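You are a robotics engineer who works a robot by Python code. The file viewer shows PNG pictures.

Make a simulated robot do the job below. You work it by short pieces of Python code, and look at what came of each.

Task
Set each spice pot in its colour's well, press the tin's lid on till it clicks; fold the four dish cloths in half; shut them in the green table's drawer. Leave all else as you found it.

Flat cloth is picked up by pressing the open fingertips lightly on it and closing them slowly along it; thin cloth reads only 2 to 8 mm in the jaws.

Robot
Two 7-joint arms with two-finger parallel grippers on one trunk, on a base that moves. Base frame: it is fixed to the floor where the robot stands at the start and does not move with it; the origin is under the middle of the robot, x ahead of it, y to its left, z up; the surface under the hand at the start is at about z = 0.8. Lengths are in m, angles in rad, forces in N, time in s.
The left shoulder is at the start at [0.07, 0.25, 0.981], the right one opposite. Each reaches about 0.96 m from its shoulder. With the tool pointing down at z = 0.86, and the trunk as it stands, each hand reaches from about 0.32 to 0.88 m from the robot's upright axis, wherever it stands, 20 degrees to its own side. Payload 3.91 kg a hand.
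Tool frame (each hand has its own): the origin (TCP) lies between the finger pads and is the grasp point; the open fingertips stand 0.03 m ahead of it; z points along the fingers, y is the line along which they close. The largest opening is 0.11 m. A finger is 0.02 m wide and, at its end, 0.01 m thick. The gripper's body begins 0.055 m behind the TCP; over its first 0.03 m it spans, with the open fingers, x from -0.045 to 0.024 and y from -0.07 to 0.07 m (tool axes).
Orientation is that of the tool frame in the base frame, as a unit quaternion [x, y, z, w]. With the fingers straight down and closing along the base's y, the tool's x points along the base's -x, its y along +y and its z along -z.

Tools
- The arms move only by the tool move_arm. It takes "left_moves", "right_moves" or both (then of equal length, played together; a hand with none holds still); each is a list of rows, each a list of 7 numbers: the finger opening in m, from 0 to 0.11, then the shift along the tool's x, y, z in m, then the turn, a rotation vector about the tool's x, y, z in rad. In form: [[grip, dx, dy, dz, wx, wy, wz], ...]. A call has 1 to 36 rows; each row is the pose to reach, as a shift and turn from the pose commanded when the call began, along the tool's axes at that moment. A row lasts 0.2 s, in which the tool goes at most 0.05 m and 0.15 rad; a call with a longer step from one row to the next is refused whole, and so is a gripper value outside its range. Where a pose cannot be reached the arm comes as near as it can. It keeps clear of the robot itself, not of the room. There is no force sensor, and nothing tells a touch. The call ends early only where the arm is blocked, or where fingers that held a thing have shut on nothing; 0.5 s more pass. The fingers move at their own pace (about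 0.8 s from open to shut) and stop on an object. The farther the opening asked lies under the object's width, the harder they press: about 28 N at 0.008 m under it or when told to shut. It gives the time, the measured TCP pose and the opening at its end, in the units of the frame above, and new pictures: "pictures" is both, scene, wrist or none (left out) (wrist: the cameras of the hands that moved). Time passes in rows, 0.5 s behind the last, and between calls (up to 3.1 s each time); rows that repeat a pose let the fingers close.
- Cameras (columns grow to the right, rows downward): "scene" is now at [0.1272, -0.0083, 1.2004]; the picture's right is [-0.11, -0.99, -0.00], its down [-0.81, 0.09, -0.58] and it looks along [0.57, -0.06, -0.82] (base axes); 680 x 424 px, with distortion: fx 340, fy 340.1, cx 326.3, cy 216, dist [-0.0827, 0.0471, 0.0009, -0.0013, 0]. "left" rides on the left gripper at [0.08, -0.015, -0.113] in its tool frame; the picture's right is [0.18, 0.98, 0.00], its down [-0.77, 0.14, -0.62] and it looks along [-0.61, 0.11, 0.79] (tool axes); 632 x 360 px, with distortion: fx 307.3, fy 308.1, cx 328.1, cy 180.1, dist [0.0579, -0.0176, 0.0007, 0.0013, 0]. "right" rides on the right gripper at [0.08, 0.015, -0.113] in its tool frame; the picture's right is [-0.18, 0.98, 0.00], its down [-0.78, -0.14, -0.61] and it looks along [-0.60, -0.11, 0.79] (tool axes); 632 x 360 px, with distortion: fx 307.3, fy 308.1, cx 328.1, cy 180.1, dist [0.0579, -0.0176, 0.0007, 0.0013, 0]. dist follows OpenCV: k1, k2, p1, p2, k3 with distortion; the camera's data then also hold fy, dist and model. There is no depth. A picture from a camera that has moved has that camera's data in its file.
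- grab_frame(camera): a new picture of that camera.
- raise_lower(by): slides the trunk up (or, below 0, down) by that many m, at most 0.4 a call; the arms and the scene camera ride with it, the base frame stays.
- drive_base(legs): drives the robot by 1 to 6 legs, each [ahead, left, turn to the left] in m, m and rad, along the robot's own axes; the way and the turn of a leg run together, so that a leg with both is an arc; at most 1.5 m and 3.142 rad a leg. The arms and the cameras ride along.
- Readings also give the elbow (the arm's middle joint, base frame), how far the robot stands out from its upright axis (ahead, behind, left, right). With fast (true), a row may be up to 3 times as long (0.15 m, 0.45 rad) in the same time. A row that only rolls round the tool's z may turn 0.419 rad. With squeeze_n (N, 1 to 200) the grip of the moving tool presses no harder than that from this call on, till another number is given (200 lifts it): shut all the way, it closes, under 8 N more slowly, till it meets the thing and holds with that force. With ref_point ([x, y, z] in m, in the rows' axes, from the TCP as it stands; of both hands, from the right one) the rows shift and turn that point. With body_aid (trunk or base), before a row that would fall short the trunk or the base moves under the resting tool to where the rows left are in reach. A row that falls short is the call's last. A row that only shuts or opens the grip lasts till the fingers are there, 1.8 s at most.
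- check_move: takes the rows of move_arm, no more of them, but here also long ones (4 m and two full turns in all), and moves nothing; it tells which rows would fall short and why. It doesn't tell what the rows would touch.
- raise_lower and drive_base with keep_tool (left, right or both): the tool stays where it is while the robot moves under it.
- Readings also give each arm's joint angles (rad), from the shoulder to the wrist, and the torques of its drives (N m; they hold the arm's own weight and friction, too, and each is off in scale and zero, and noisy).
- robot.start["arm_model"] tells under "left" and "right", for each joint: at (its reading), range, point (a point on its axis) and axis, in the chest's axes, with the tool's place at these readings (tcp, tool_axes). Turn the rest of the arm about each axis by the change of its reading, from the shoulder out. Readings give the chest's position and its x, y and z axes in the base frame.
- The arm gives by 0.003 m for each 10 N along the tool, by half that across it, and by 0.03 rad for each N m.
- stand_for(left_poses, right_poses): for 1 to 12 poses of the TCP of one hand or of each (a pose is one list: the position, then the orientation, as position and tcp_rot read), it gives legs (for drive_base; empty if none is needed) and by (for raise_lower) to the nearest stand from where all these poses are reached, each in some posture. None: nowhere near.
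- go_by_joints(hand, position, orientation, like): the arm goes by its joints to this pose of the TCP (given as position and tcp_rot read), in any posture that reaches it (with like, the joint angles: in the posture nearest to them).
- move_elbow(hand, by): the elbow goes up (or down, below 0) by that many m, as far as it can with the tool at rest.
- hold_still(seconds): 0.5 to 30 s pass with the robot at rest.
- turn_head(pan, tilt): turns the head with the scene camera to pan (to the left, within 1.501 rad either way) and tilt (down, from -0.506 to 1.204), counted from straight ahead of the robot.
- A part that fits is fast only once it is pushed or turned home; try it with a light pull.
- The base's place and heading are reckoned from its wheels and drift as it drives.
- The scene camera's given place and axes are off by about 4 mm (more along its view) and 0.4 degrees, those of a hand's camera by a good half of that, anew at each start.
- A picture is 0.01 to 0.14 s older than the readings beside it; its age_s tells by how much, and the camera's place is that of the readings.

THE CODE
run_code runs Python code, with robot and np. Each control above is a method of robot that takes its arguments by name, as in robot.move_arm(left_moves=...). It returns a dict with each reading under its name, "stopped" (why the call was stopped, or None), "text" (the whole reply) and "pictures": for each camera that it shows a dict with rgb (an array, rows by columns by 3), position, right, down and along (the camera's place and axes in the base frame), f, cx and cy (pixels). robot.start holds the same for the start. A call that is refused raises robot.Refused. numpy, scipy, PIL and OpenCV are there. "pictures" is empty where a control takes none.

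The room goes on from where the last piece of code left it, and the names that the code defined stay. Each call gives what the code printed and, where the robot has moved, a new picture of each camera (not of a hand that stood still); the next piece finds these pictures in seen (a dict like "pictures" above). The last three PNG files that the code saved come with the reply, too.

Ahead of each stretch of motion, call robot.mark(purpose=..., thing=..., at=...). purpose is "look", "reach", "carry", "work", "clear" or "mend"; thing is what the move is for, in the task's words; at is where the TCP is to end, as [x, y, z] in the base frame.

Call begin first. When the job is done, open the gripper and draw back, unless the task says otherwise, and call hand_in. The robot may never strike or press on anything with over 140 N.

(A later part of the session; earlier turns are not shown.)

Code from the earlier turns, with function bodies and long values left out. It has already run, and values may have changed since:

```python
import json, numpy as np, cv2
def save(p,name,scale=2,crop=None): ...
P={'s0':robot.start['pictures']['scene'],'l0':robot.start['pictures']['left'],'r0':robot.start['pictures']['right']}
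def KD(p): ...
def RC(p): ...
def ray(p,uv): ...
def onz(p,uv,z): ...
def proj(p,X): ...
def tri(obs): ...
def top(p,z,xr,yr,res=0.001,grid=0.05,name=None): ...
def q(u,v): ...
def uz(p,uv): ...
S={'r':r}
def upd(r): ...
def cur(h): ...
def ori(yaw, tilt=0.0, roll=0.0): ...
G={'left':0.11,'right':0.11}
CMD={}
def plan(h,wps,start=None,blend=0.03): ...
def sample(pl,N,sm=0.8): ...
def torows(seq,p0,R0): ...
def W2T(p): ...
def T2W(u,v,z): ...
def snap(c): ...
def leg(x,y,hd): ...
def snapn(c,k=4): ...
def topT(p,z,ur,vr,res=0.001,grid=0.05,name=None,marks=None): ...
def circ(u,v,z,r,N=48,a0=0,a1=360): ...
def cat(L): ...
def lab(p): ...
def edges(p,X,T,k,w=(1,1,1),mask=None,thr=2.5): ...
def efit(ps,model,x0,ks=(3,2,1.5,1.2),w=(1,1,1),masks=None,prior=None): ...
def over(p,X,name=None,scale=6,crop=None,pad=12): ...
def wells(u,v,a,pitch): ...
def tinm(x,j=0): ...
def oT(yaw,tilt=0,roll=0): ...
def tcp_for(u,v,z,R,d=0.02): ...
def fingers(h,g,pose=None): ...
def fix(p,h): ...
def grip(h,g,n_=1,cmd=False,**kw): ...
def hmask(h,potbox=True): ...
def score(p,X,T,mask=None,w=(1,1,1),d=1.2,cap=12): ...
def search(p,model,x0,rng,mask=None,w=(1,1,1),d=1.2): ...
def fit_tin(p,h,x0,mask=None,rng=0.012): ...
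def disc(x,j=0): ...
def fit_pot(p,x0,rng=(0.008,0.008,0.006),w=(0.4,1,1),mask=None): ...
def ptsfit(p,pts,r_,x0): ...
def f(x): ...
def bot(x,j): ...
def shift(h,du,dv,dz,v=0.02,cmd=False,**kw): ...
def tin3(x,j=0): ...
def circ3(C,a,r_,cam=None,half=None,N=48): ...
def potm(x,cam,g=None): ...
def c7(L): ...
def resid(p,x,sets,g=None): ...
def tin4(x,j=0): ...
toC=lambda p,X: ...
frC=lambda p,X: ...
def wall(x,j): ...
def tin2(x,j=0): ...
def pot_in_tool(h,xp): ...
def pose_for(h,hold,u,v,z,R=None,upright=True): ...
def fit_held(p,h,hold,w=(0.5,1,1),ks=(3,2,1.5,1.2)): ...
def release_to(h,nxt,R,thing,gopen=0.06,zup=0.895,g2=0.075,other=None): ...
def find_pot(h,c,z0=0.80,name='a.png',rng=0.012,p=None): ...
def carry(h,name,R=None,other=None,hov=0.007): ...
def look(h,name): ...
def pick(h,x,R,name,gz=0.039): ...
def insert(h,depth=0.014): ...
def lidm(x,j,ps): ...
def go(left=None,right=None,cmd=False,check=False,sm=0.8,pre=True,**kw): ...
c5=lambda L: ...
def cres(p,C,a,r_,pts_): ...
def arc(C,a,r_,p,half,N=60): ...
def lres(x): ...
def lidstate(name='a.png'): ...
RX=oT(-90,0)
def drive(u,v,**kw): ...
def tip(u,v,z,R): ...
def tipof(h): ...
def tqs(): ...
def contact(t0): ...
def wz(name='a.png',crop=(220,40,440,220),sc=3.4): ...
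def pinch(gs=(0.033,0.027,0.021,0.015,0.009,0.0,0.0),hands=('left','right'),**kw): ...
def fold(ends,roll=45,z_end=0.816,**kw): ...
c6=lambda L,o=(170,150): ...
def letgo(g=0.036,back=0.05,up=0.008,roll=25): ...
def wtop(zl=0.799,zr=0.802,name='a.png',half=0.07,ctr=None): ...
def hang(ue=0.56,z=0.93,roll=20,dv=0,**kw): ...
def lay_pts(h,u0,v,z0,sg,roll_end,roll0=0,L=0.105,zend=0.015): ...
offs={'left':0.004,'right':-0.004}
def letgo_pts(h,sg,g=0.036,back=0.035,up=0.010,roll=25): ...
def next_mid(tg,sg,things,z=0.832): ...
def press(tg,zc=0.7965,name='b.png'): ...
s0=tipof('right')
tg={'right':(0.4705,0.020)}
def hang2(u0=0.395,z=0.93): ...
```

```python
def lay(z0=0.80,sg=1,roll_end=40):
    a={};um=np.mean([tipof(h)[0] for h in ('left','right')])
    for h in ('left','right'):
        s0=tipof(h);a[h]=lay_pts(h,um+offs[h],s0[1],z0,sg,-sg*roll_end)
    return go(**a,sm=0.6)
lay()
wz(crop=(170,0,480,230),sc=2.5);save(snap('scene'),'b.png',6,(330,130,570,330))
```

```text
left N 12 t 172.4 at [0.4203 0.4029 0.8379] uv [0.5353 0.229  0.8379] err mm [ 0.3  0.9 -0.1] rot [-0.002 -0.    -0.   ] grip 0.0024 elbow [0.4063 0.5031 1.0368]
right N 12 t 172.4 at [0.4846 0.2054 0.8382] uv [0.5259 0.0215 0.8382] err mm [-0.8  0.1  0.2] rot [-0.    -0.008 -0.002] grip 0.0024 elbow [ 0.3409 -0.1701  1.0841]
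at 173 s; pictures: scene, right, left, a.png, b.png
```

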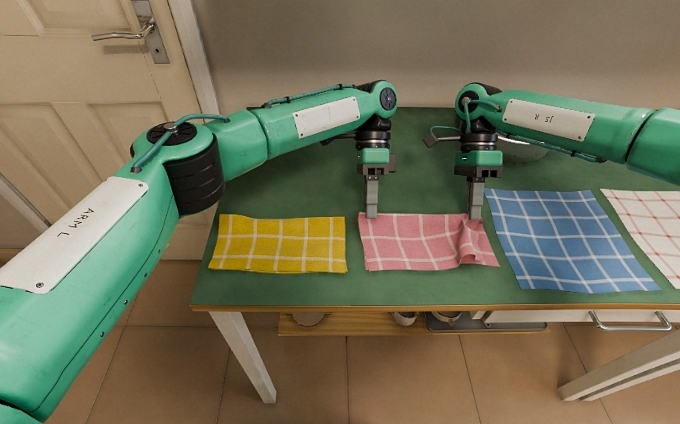

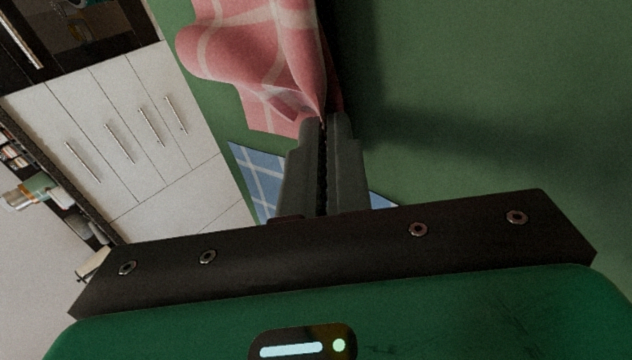

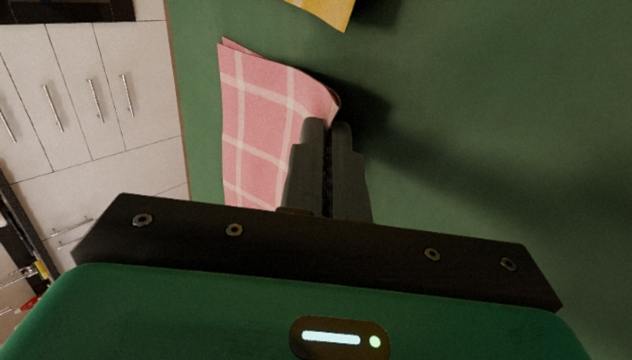

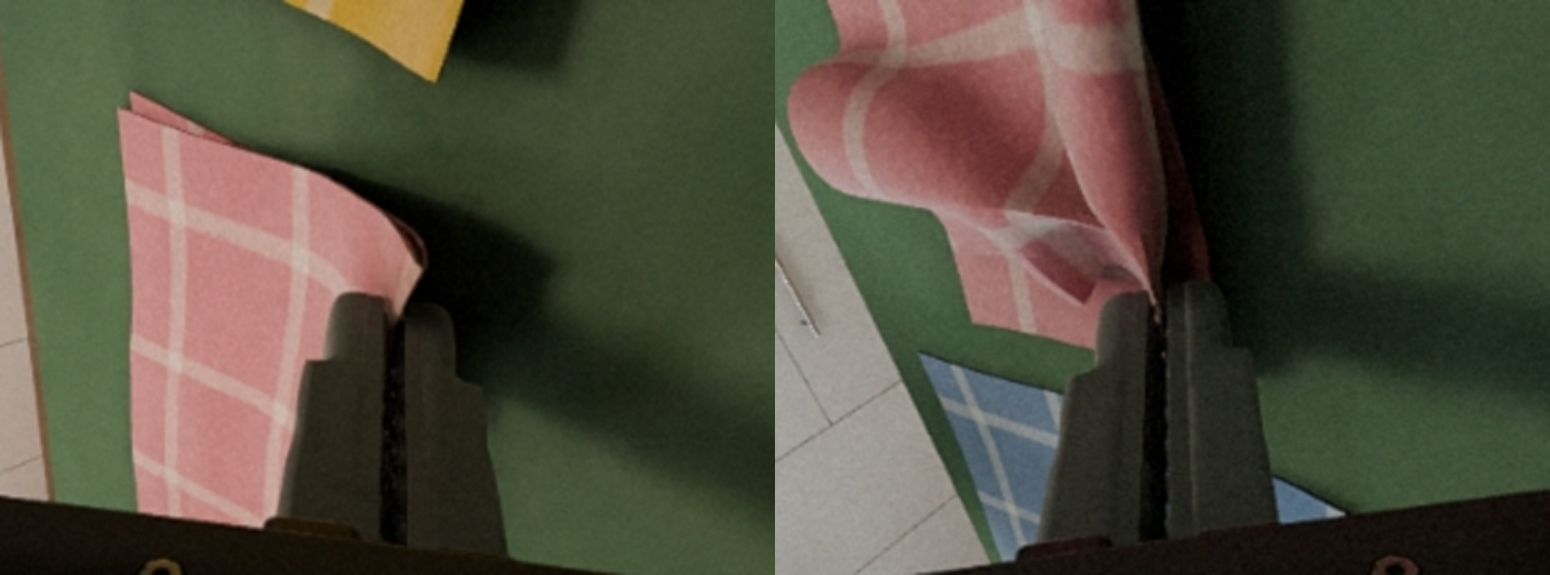

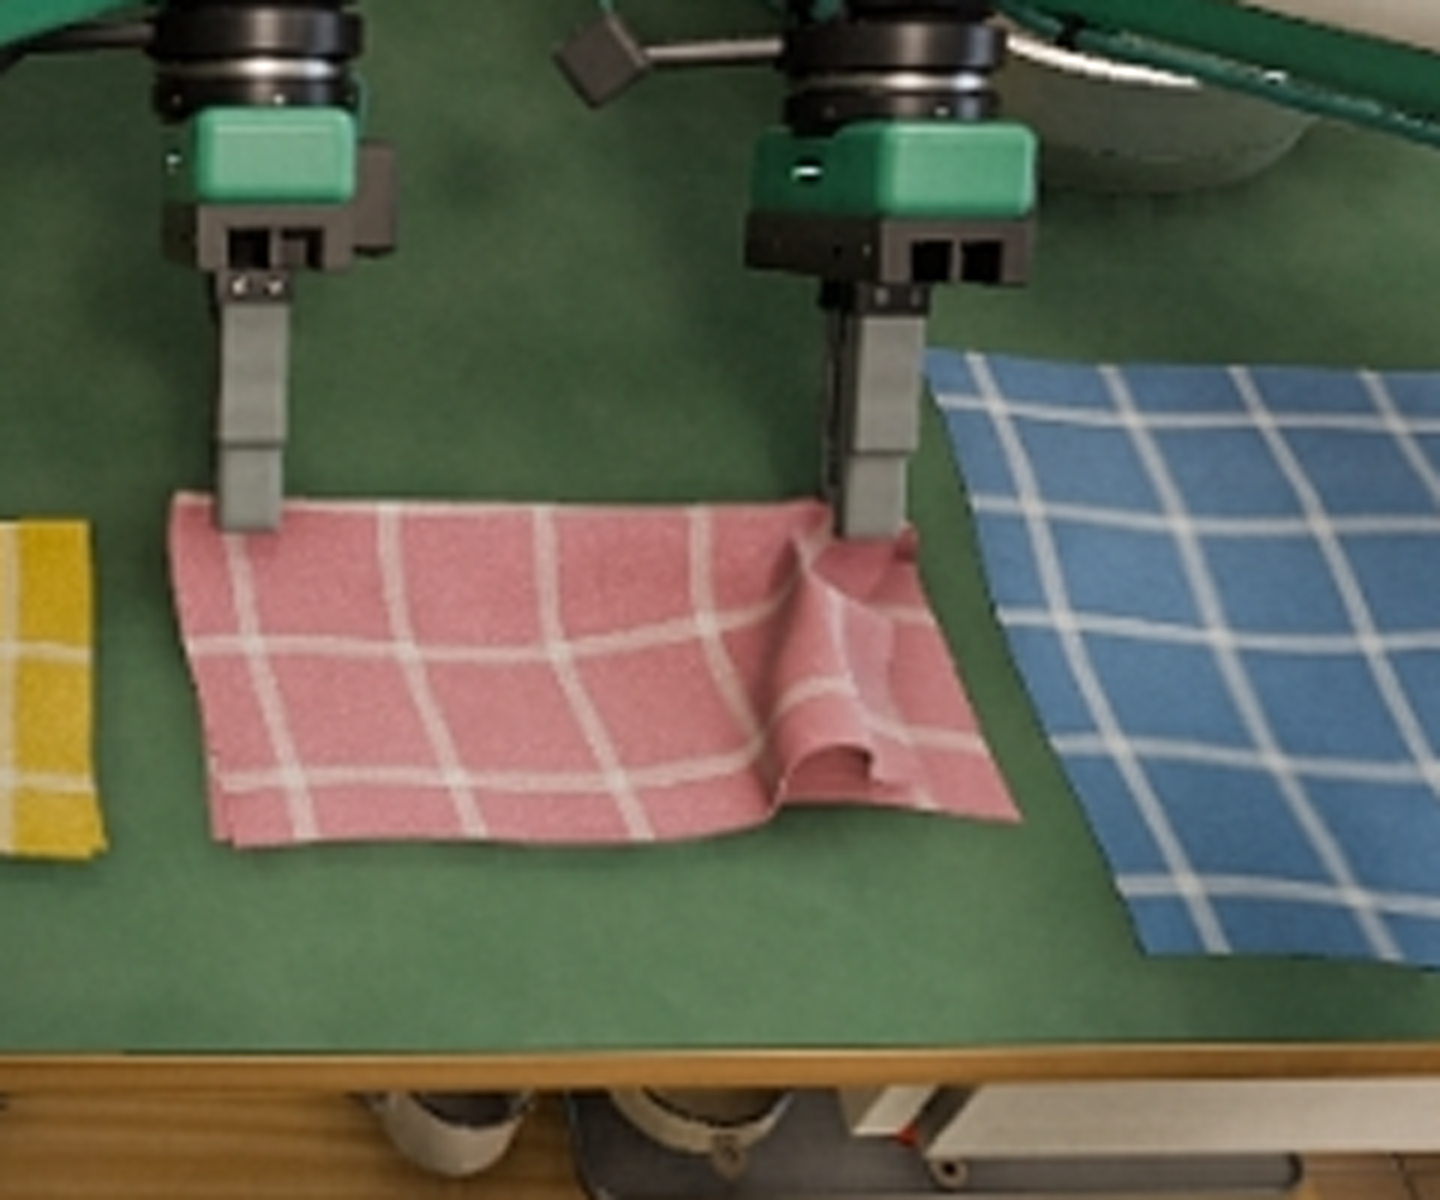

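```python
robot.mark(purpose='mend',thing='pink dish cloth',at=list(tip(0.41,0.03,0.80,RX)))
w=letgo_pts('right',1)
go(right=w+[dict(p=tip(0.50,0.015,0.86,RX),R=RX,v=0.025)],sm=0.4)
pr=fix(snap('right'),'right');save(pr,'a.png',2.5);save(snap('scene'),'b.png',8,(350,170,530,300))
topT(pr,0.803,(0.37,0.57),(-0.04,0.12),0.0002,0.02,'c.png')
```

```text
right N 9 t 175.8 at [0.4627 0.1892 0.8902] uv [0.4997 0.0141 0.8902] err mm [ 0.  -1.   0.2] rot [-0.002  0.008  0.003] grip 0.0353 elbow [ 0.2512 -0.258   1.1309]
at 176 s; pictures: scene, right, a.png, b.png, c.png
```

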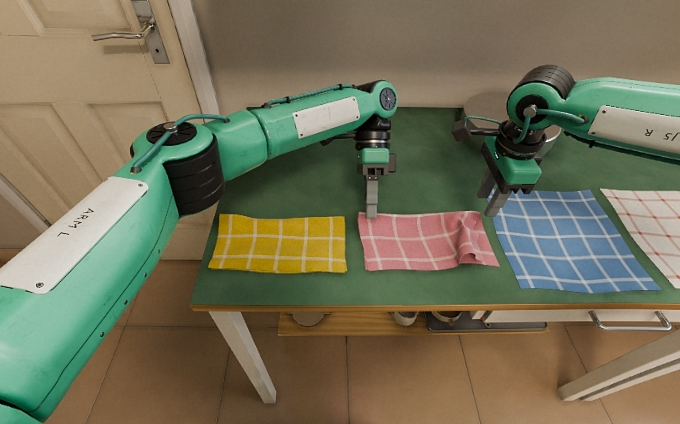

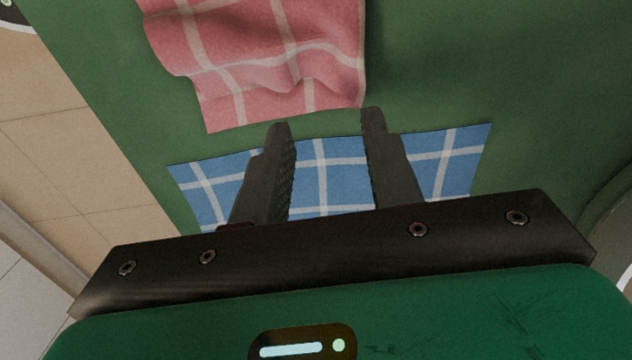

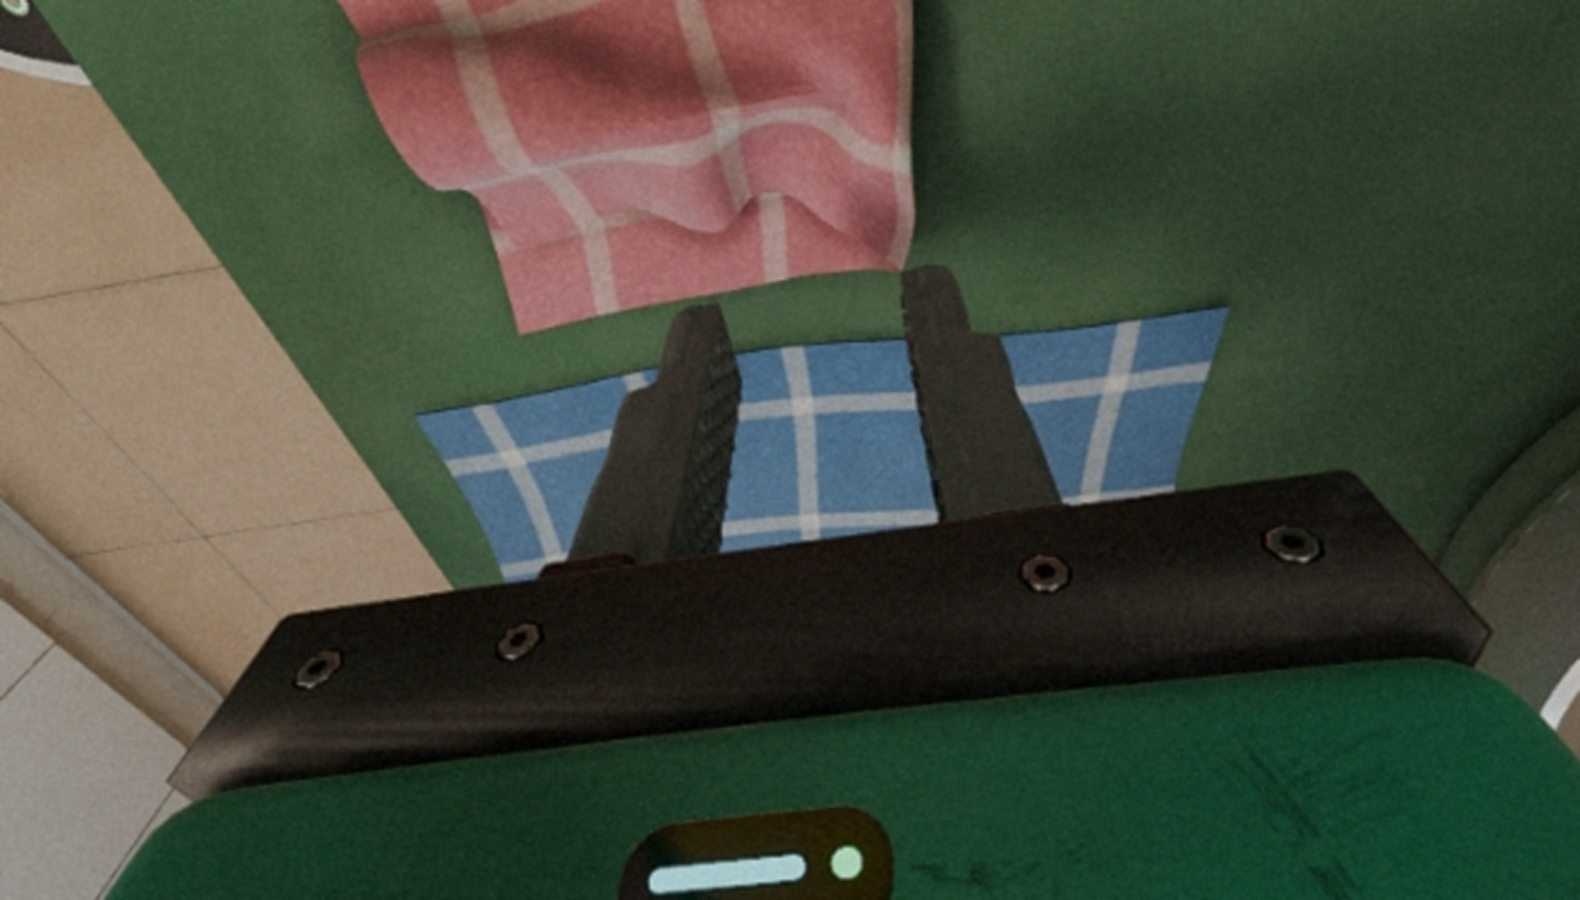

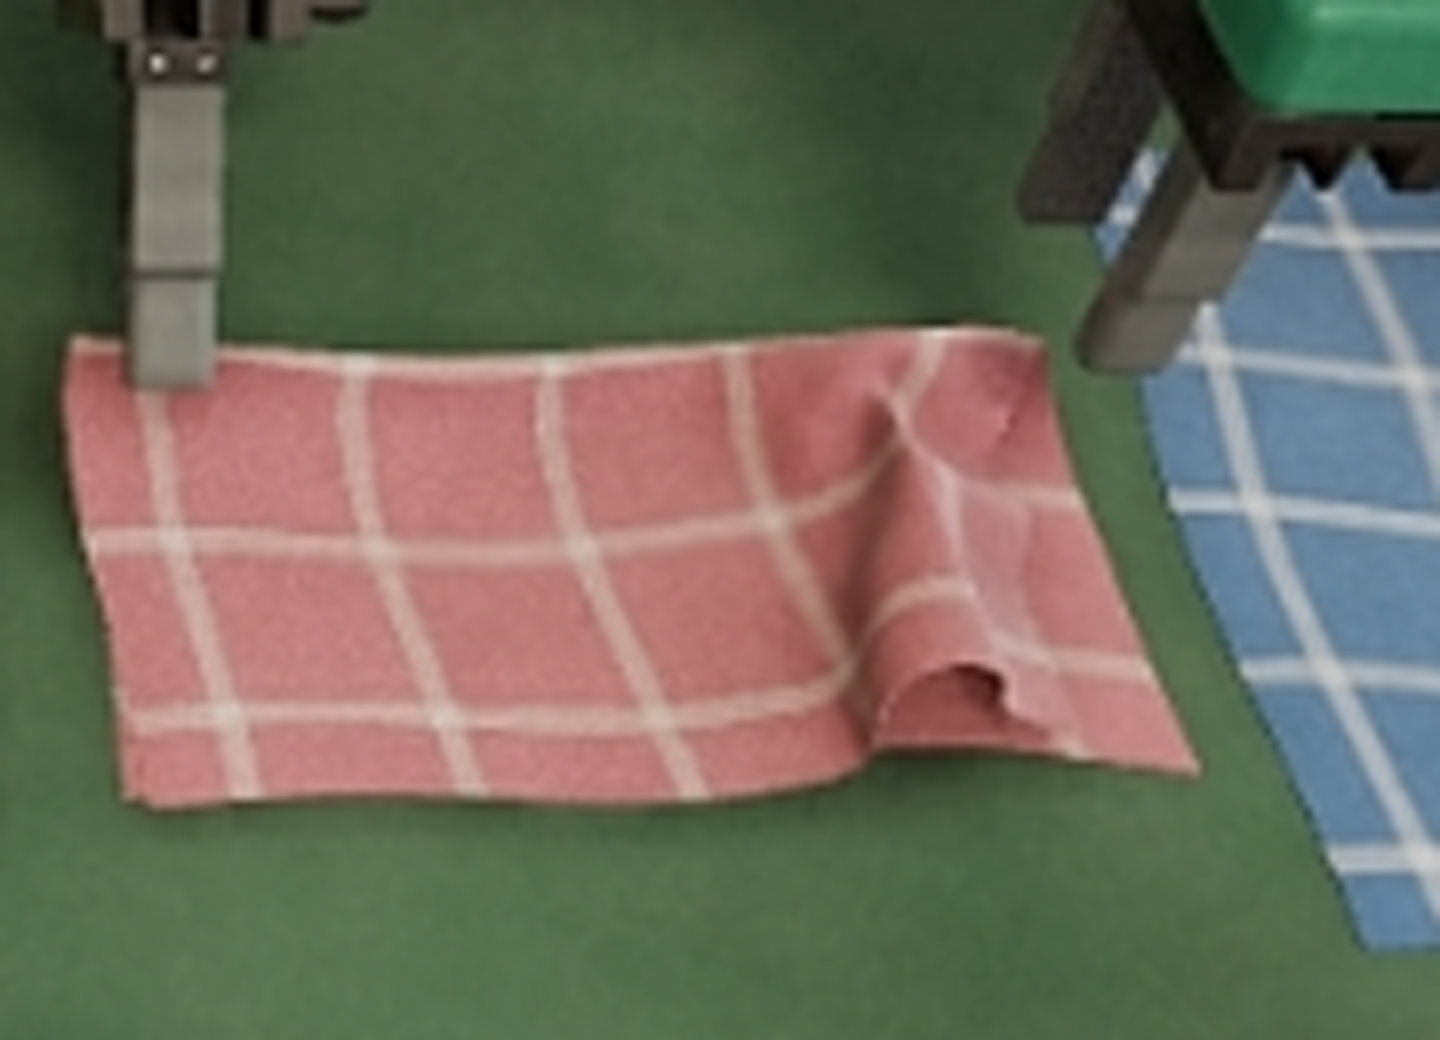

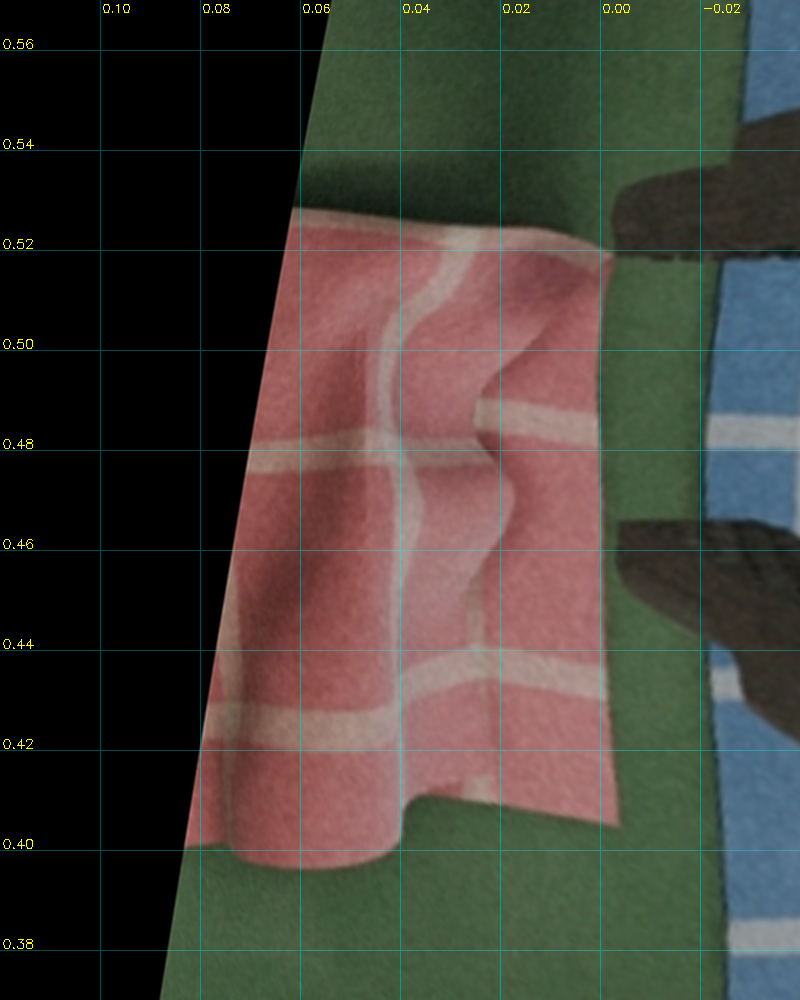

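```python
go(right=[dict(p=tip(0.449,0.027,0.835,RX),R=RX,g=0.036,v=0.025),dict(p=tip(0.449,0.029,0.809,RX),v=0.014),dict(p=tip(0.449,0.029,0.7994,RX),v=0.006)],sm=0.3)
save(snap('right'),'a.png',4,(170,0,480,230))
go(right=[dict(p=CMD['right'][0]+T2W(-0.004,-0.023,0),v=0.006)],cmd=True,sm=0.3)
save(snap('right'),'b.png',4,(170,0,480,230));save(snap('scene'),'c.png',8,(350,170,530,300))
```

```text
right N 6 t 177.9 at [0.4097 0.1854 0.8305] uv [0.4487 0.0292 0.8305] err mm [-0.3  0.1  1.1] rot [0.002 0.003 0.003] grip 0.0353 elbow [ 0.2414 -0.2671  1.1089]
right N 4 t 179.1 at [0.4146 0.1625 0.8304] uv [0.4453 0.0061 0.8304] err mm [0.2 0.1 1. ] rot [0.006 0.001 0.003] grip 0.0353 elbow [ 0.2216 -0.2801  1.1069]
at 179 s; pictures: scene, right, a.png, b.png, c.png
```

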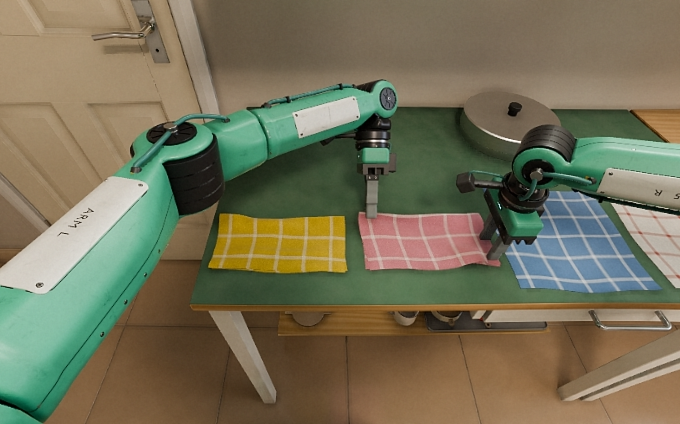

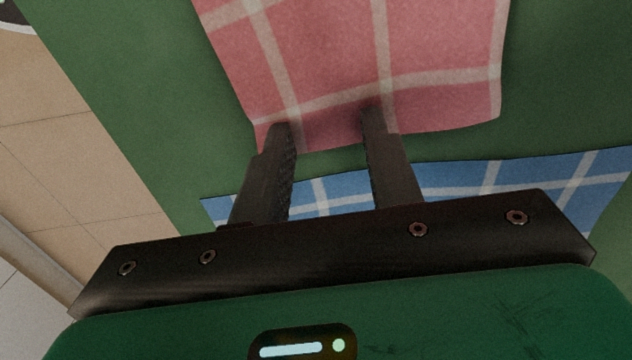

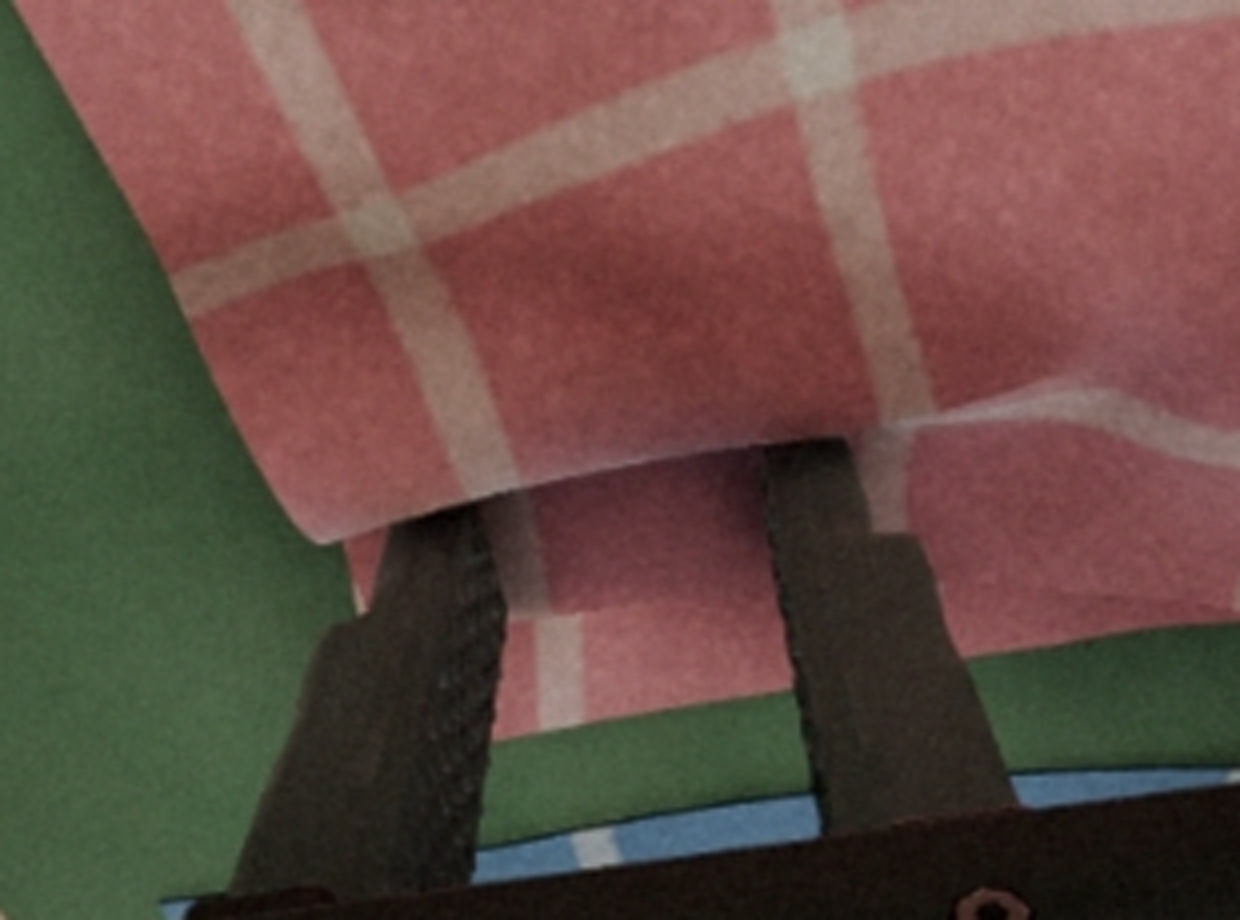

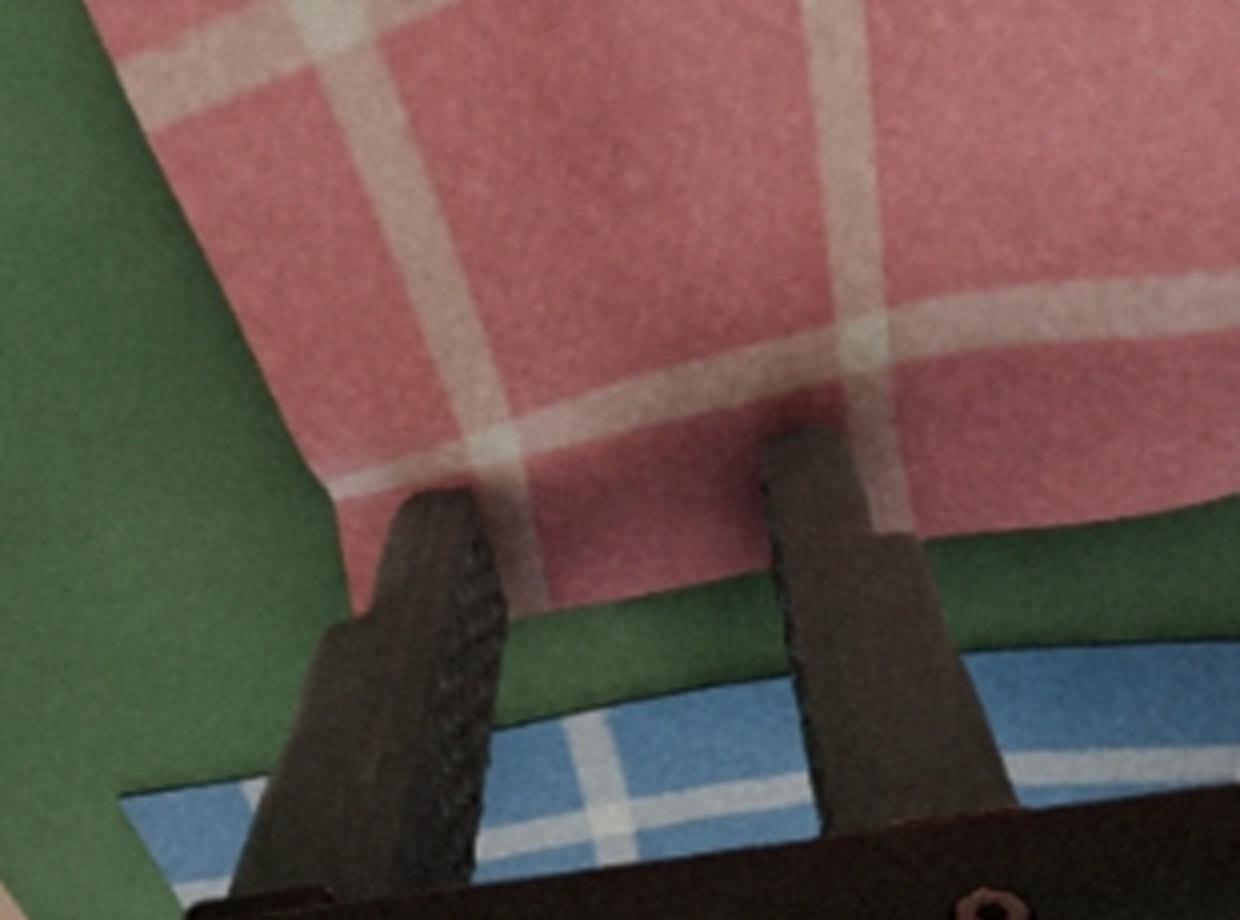

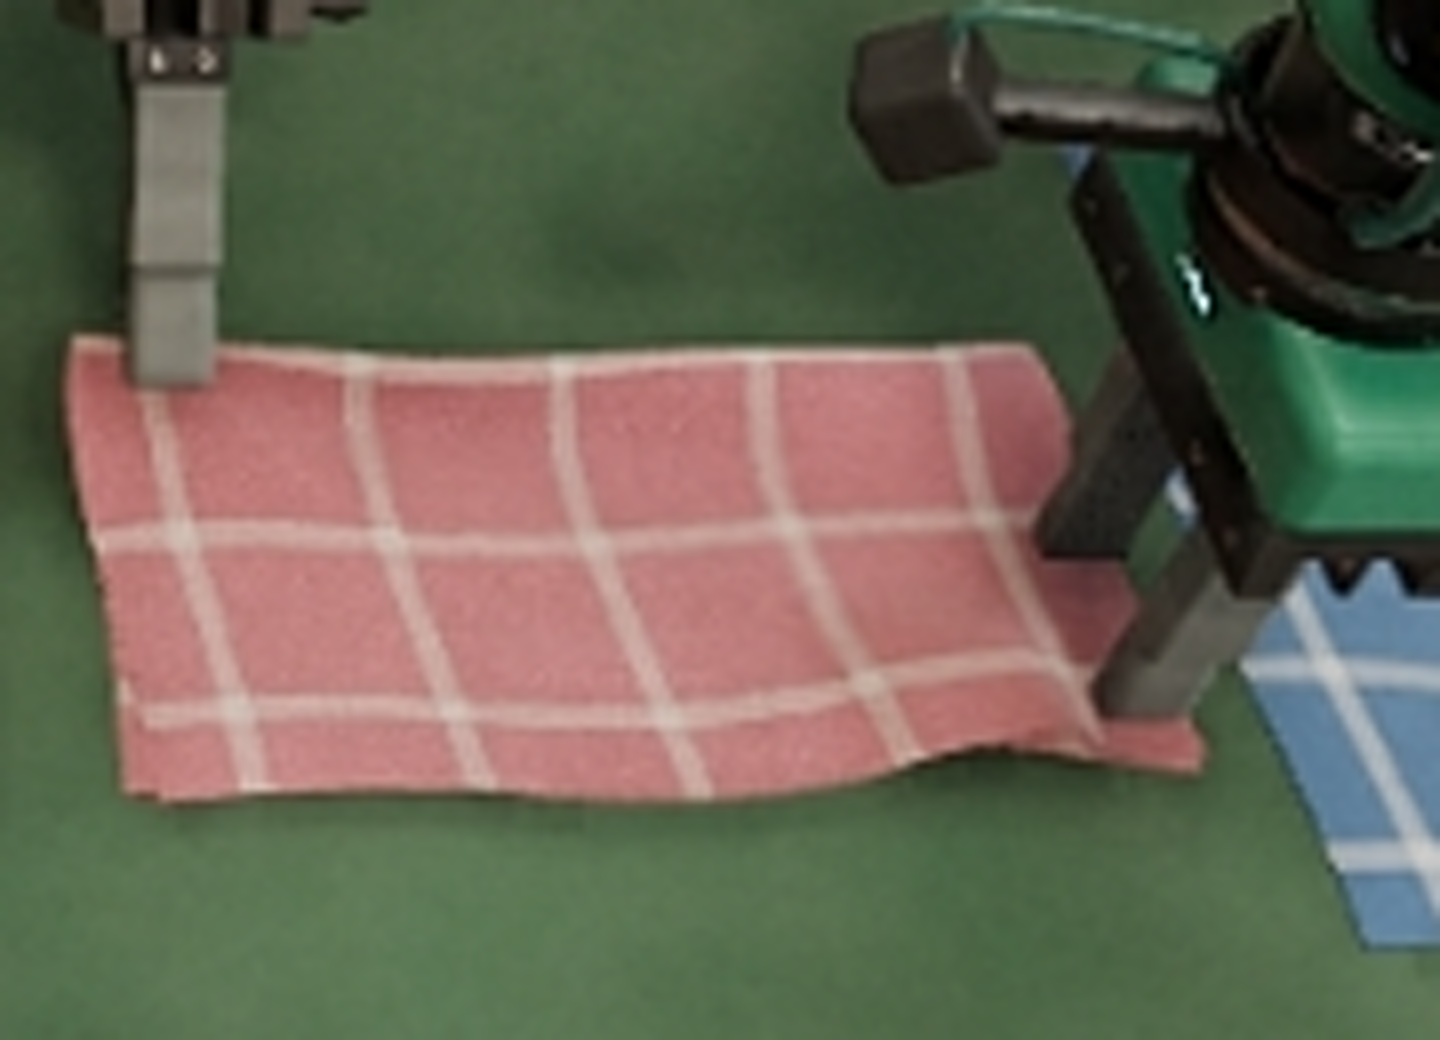

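```python
robot.mark(purpose='clear',thing='pink dish cloth',at=list(tip(0.487,0.28,0.87,RX)))
s0=tipof('right')
go(left=letgo_pts('left',1),right=[dict(p=tip(s0[0],s0[1],0.825,RX),R=RX,v=0.008)],sm=0.3)
go(left=[dict(p=tip(0.487,0.27,0.865,RX),R=RX,g=0.046,v=0.03)],right=[dict(p=tip(0.477,0.068,0.865,RX),R=RX,g=0.046,v=0.03)])
P['s22']=snap('scene');save(P['s22'],'b.png',4,(170,130,540,330))
robot.mark(purpose='reach',thing='white dish cloth',at=list(tip(0.487,-0.323,0.80,RX)))
drive(-0.056,-0.28)
P['s23']=snapn('scene',3)
topT(P['s23'],0.802,(0.25,0.72),(-0.65,0.3),0.0007,0.05,'a.png')
wtop(0.799,0.80,half=0.07,name='c.png')
```

```text
left N 6 t 181.5 at [0.4324 0.4075 0.8634] uv [0.5482 0.2291 0.8634] err mm [-0.7 -0.1 -0. ] rot [ 0.001  0.006 -0.001] grip 0.0364 elbow [0.4131 0.5326 1.0721]
right N 6 t 181.5 at [0.4146 0.1621 0.8544] uv [0.4451 0.0057 0.8544] err mm [ 0.  -0.6 -0.6] rot [-0.004  0.001 -0.005] grip 0.0353 elbow [ 0.219  -0.2809  1.1148]
left N 4 t 183.3 at [0.3612 0.4246 0.8946] uv [0.4876 0.2702 0.8946] err mm [ 0.5  0.4 -0.4] rot [-0.005 -0.004  0.001] grip 0.0465 elbow [0.4071 0.6332 1.1289]
right N 4 t 183.3 at [0.4221 0.2323 0.8949] uv [0.4769 0.0687 0.8949] err mm [-0.4  0.6 -0.1] rot [-0.001 -0.004  0.003] grip 0.0465 elbow [ 0.2744 -0.2391  1.136 ]
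base [-0.0615 -0.2913  0.    ] -0.398534911132284 t 187.0
at 187 s; pictures: scene, right, left, b.png, a.png, c.png
```

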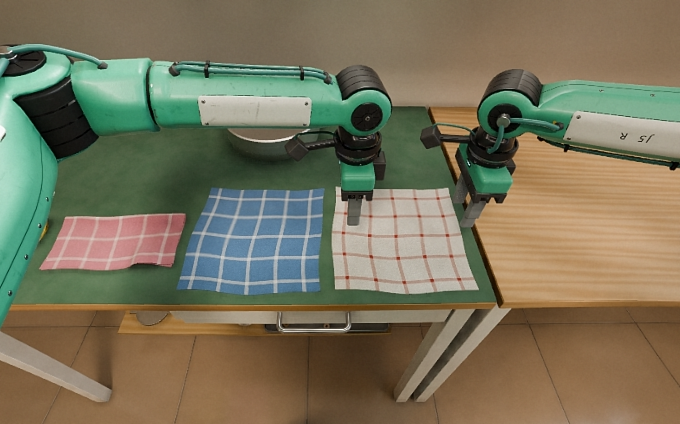

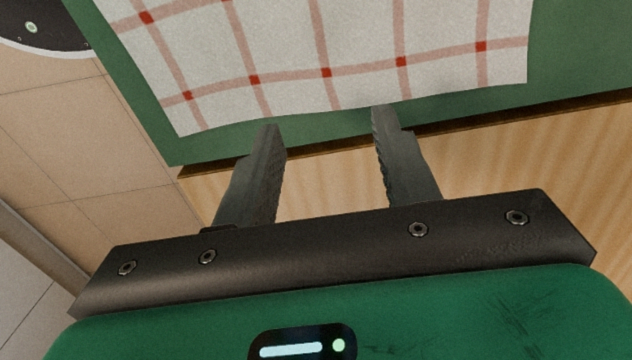

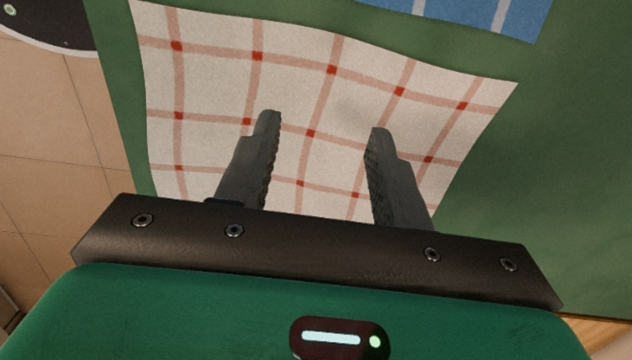

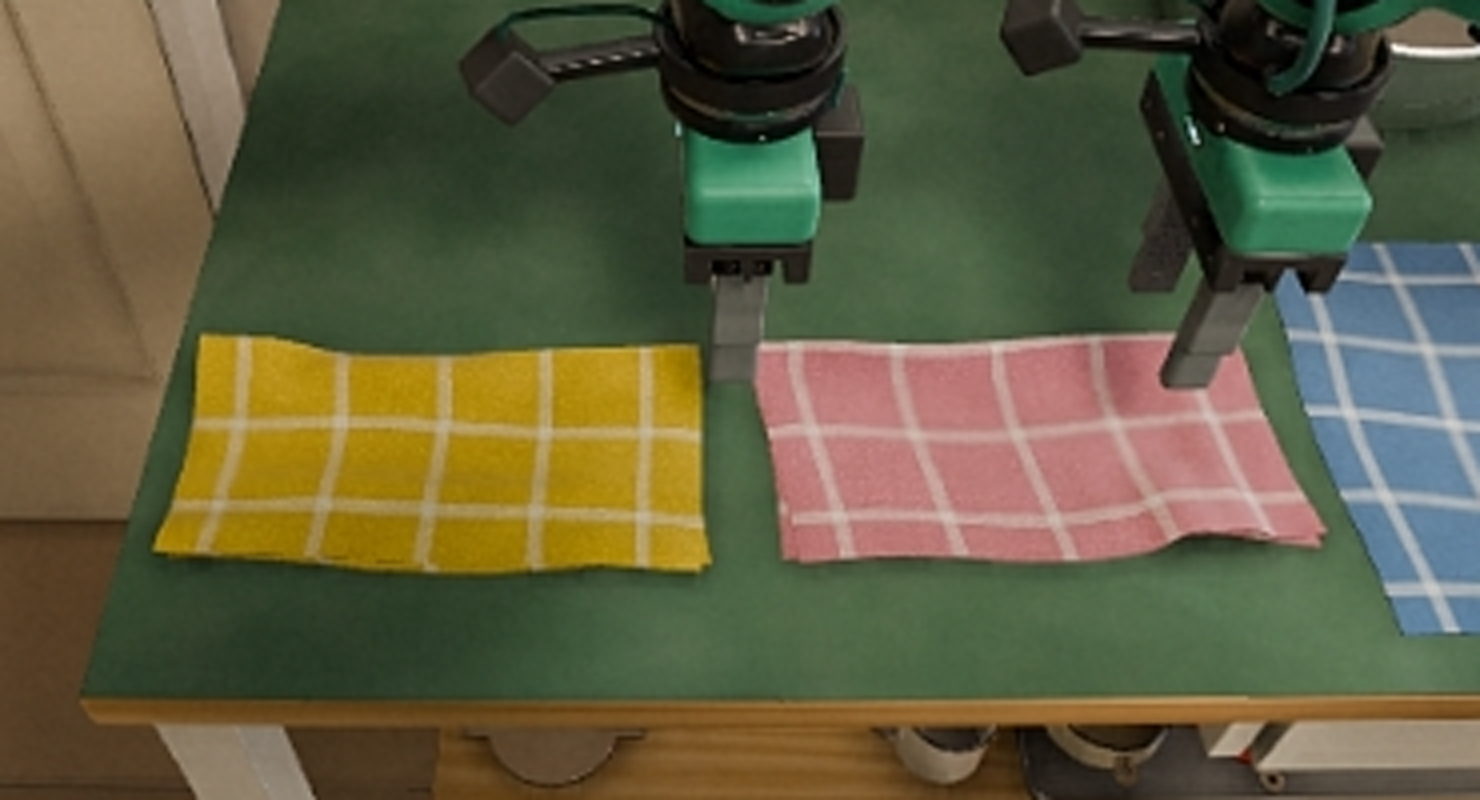

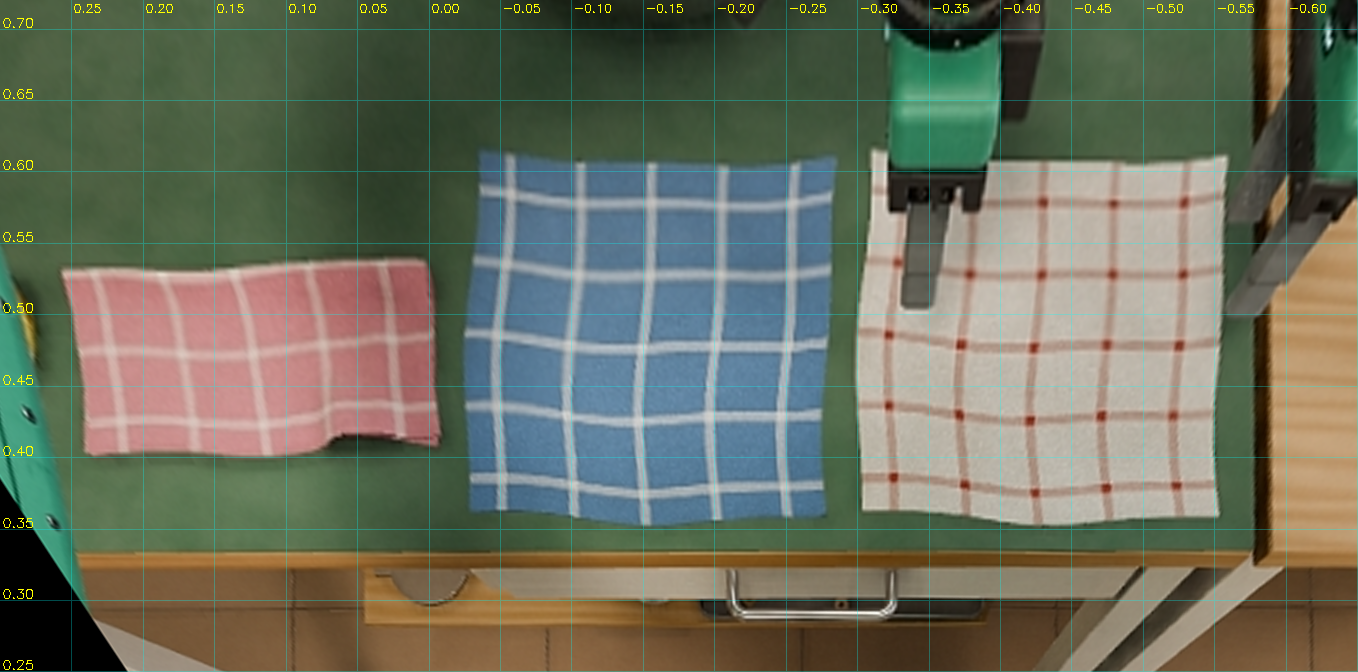

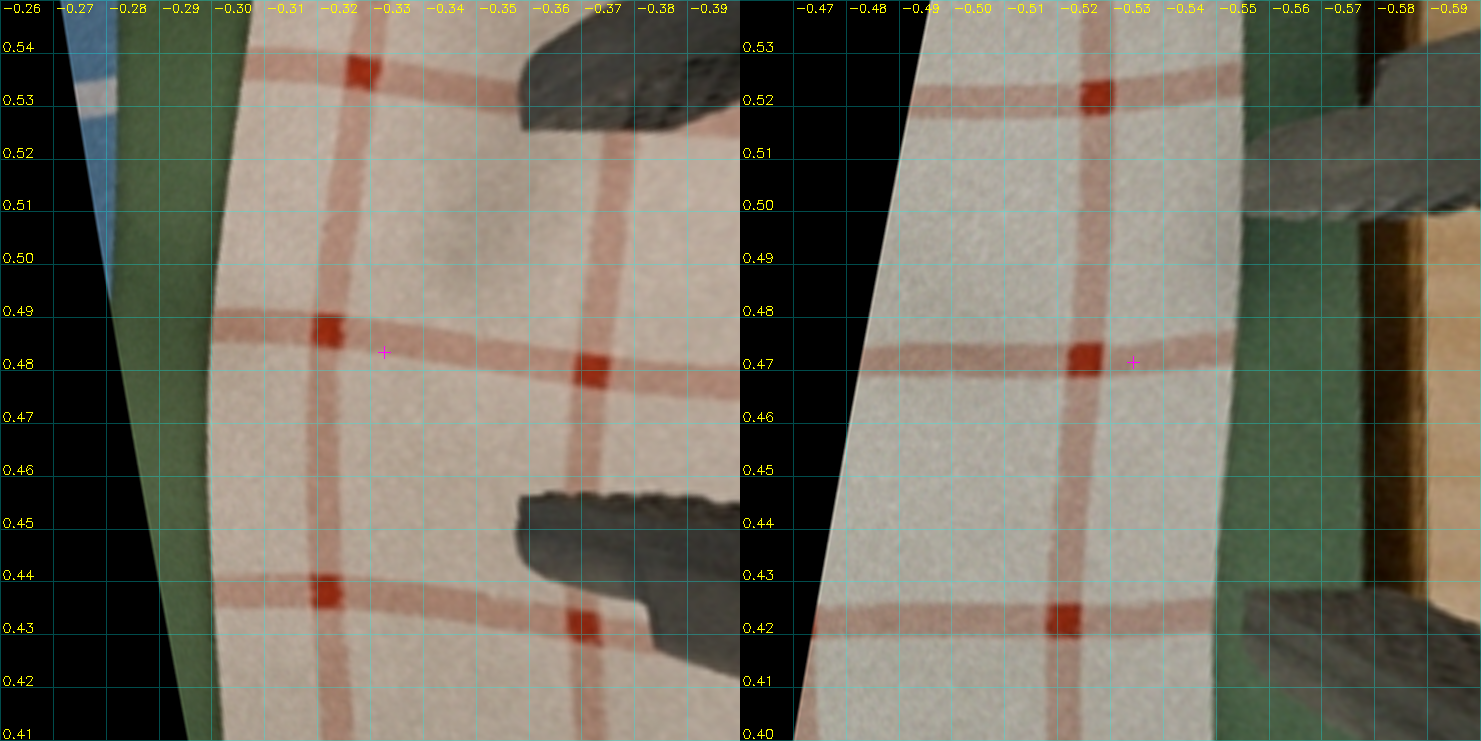

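```python
def down_to(tg,g=0.05,zc=0.797):
    go(**{h:[dict(p=tip(*tg[h],0.83,RX),R=RX,g=g,v=0.025),dict(p=tip(*tg[h],zc+0.011,RX),v=0.016),dict(p=tip(*tg[h],zc,RX),v=0.006)] for h in tg},sm=0.3,quiet=True)
    for k in range(2):
        ez={h:cur(h)[0][2]-CMD[h][0][2] for h in tg};print({h:(tipof(h),round(ez[h]*1000,1),S['r'][h+'_grip_width']) for h in tg})
        if min(ez.values())>=0.0011: return True
        if k==0: go(**{h:[dict(p=CMD[h][0]-[0,0,max(0,0.002-max(ez[h],-0.0005))],n=1)] for h in tg},cmd=True,quiet=True)
    return False
if down_to({'left':(0.4875,-0.322),'right':(0.472,-0.526)}):
    robot.mark(purpose='work',thing='white dish cloth',at=list(tip(0.51,-0.322,0.815,oT(-90,0,-40))))
    pinch((0.044,0.038,0.032));wz()
```

```text
{'left': (array([ 0.4876, -0.3211,  0.7991]), np.float64(2.1), 0.0493), 'right': (array([ 0.472 , -0.5252,  0.7991]), np.float64(2.1), 0.0493)}
t 189.4 [0.0311, 0.0318]
at 190 s; pictures: scene, right, left, a.png
```

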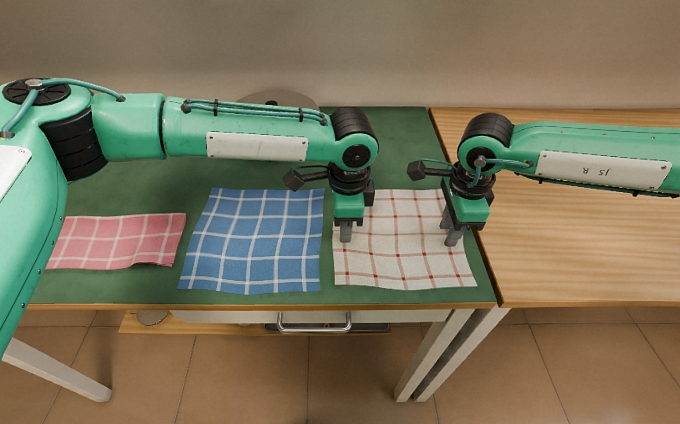

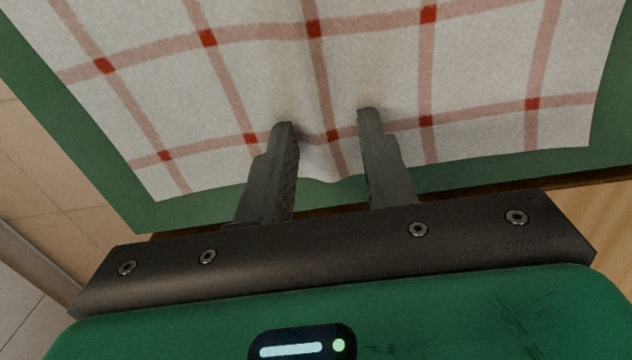

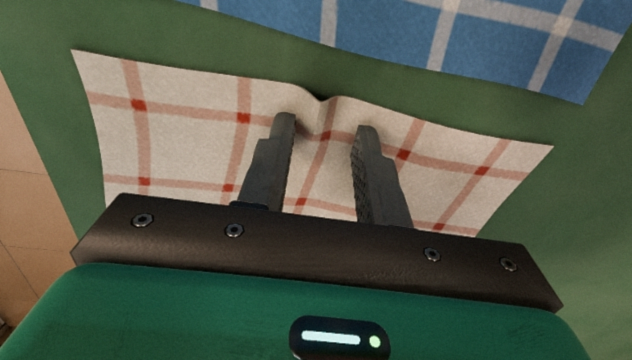

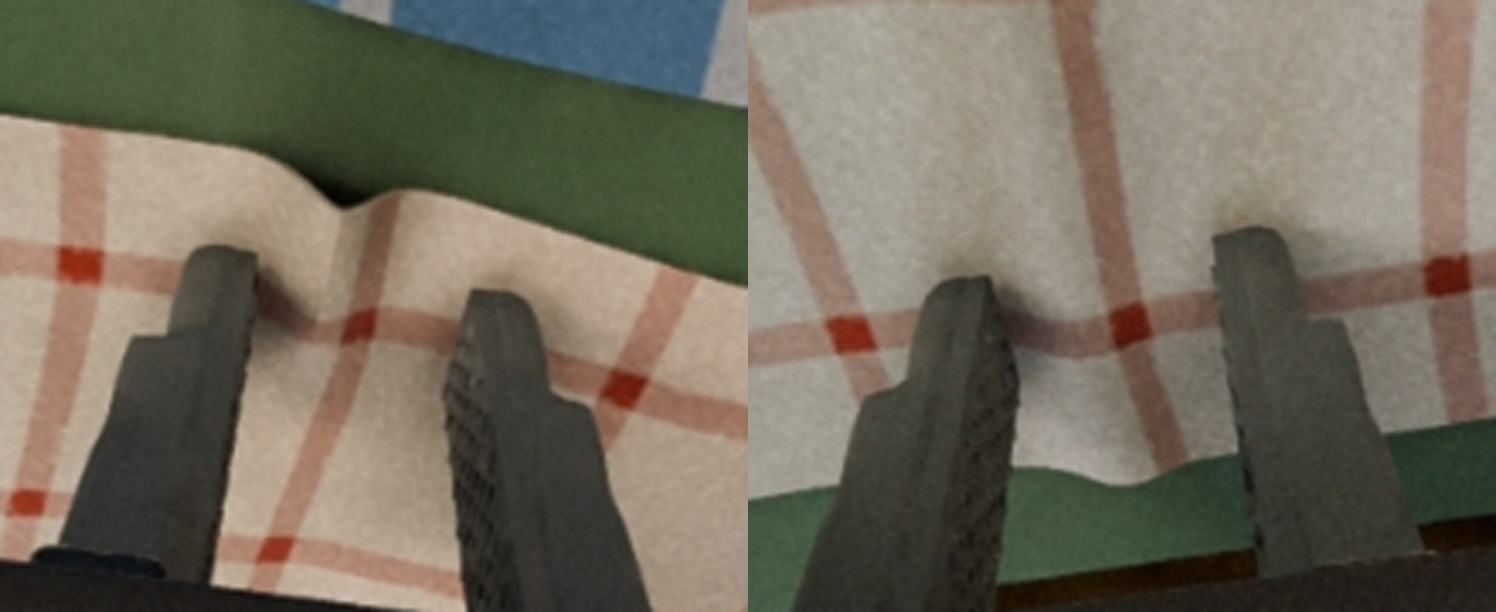

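```python
pinch((0.025,0.017,0.009,0.0,0.0));wz('b.png');wtop(0.80,0.80,half=0.07)
```

```text
t 196.1 [0.0024, 0.0024]
at 196 s; pictures: scene, right, left, b.png, a.png
```

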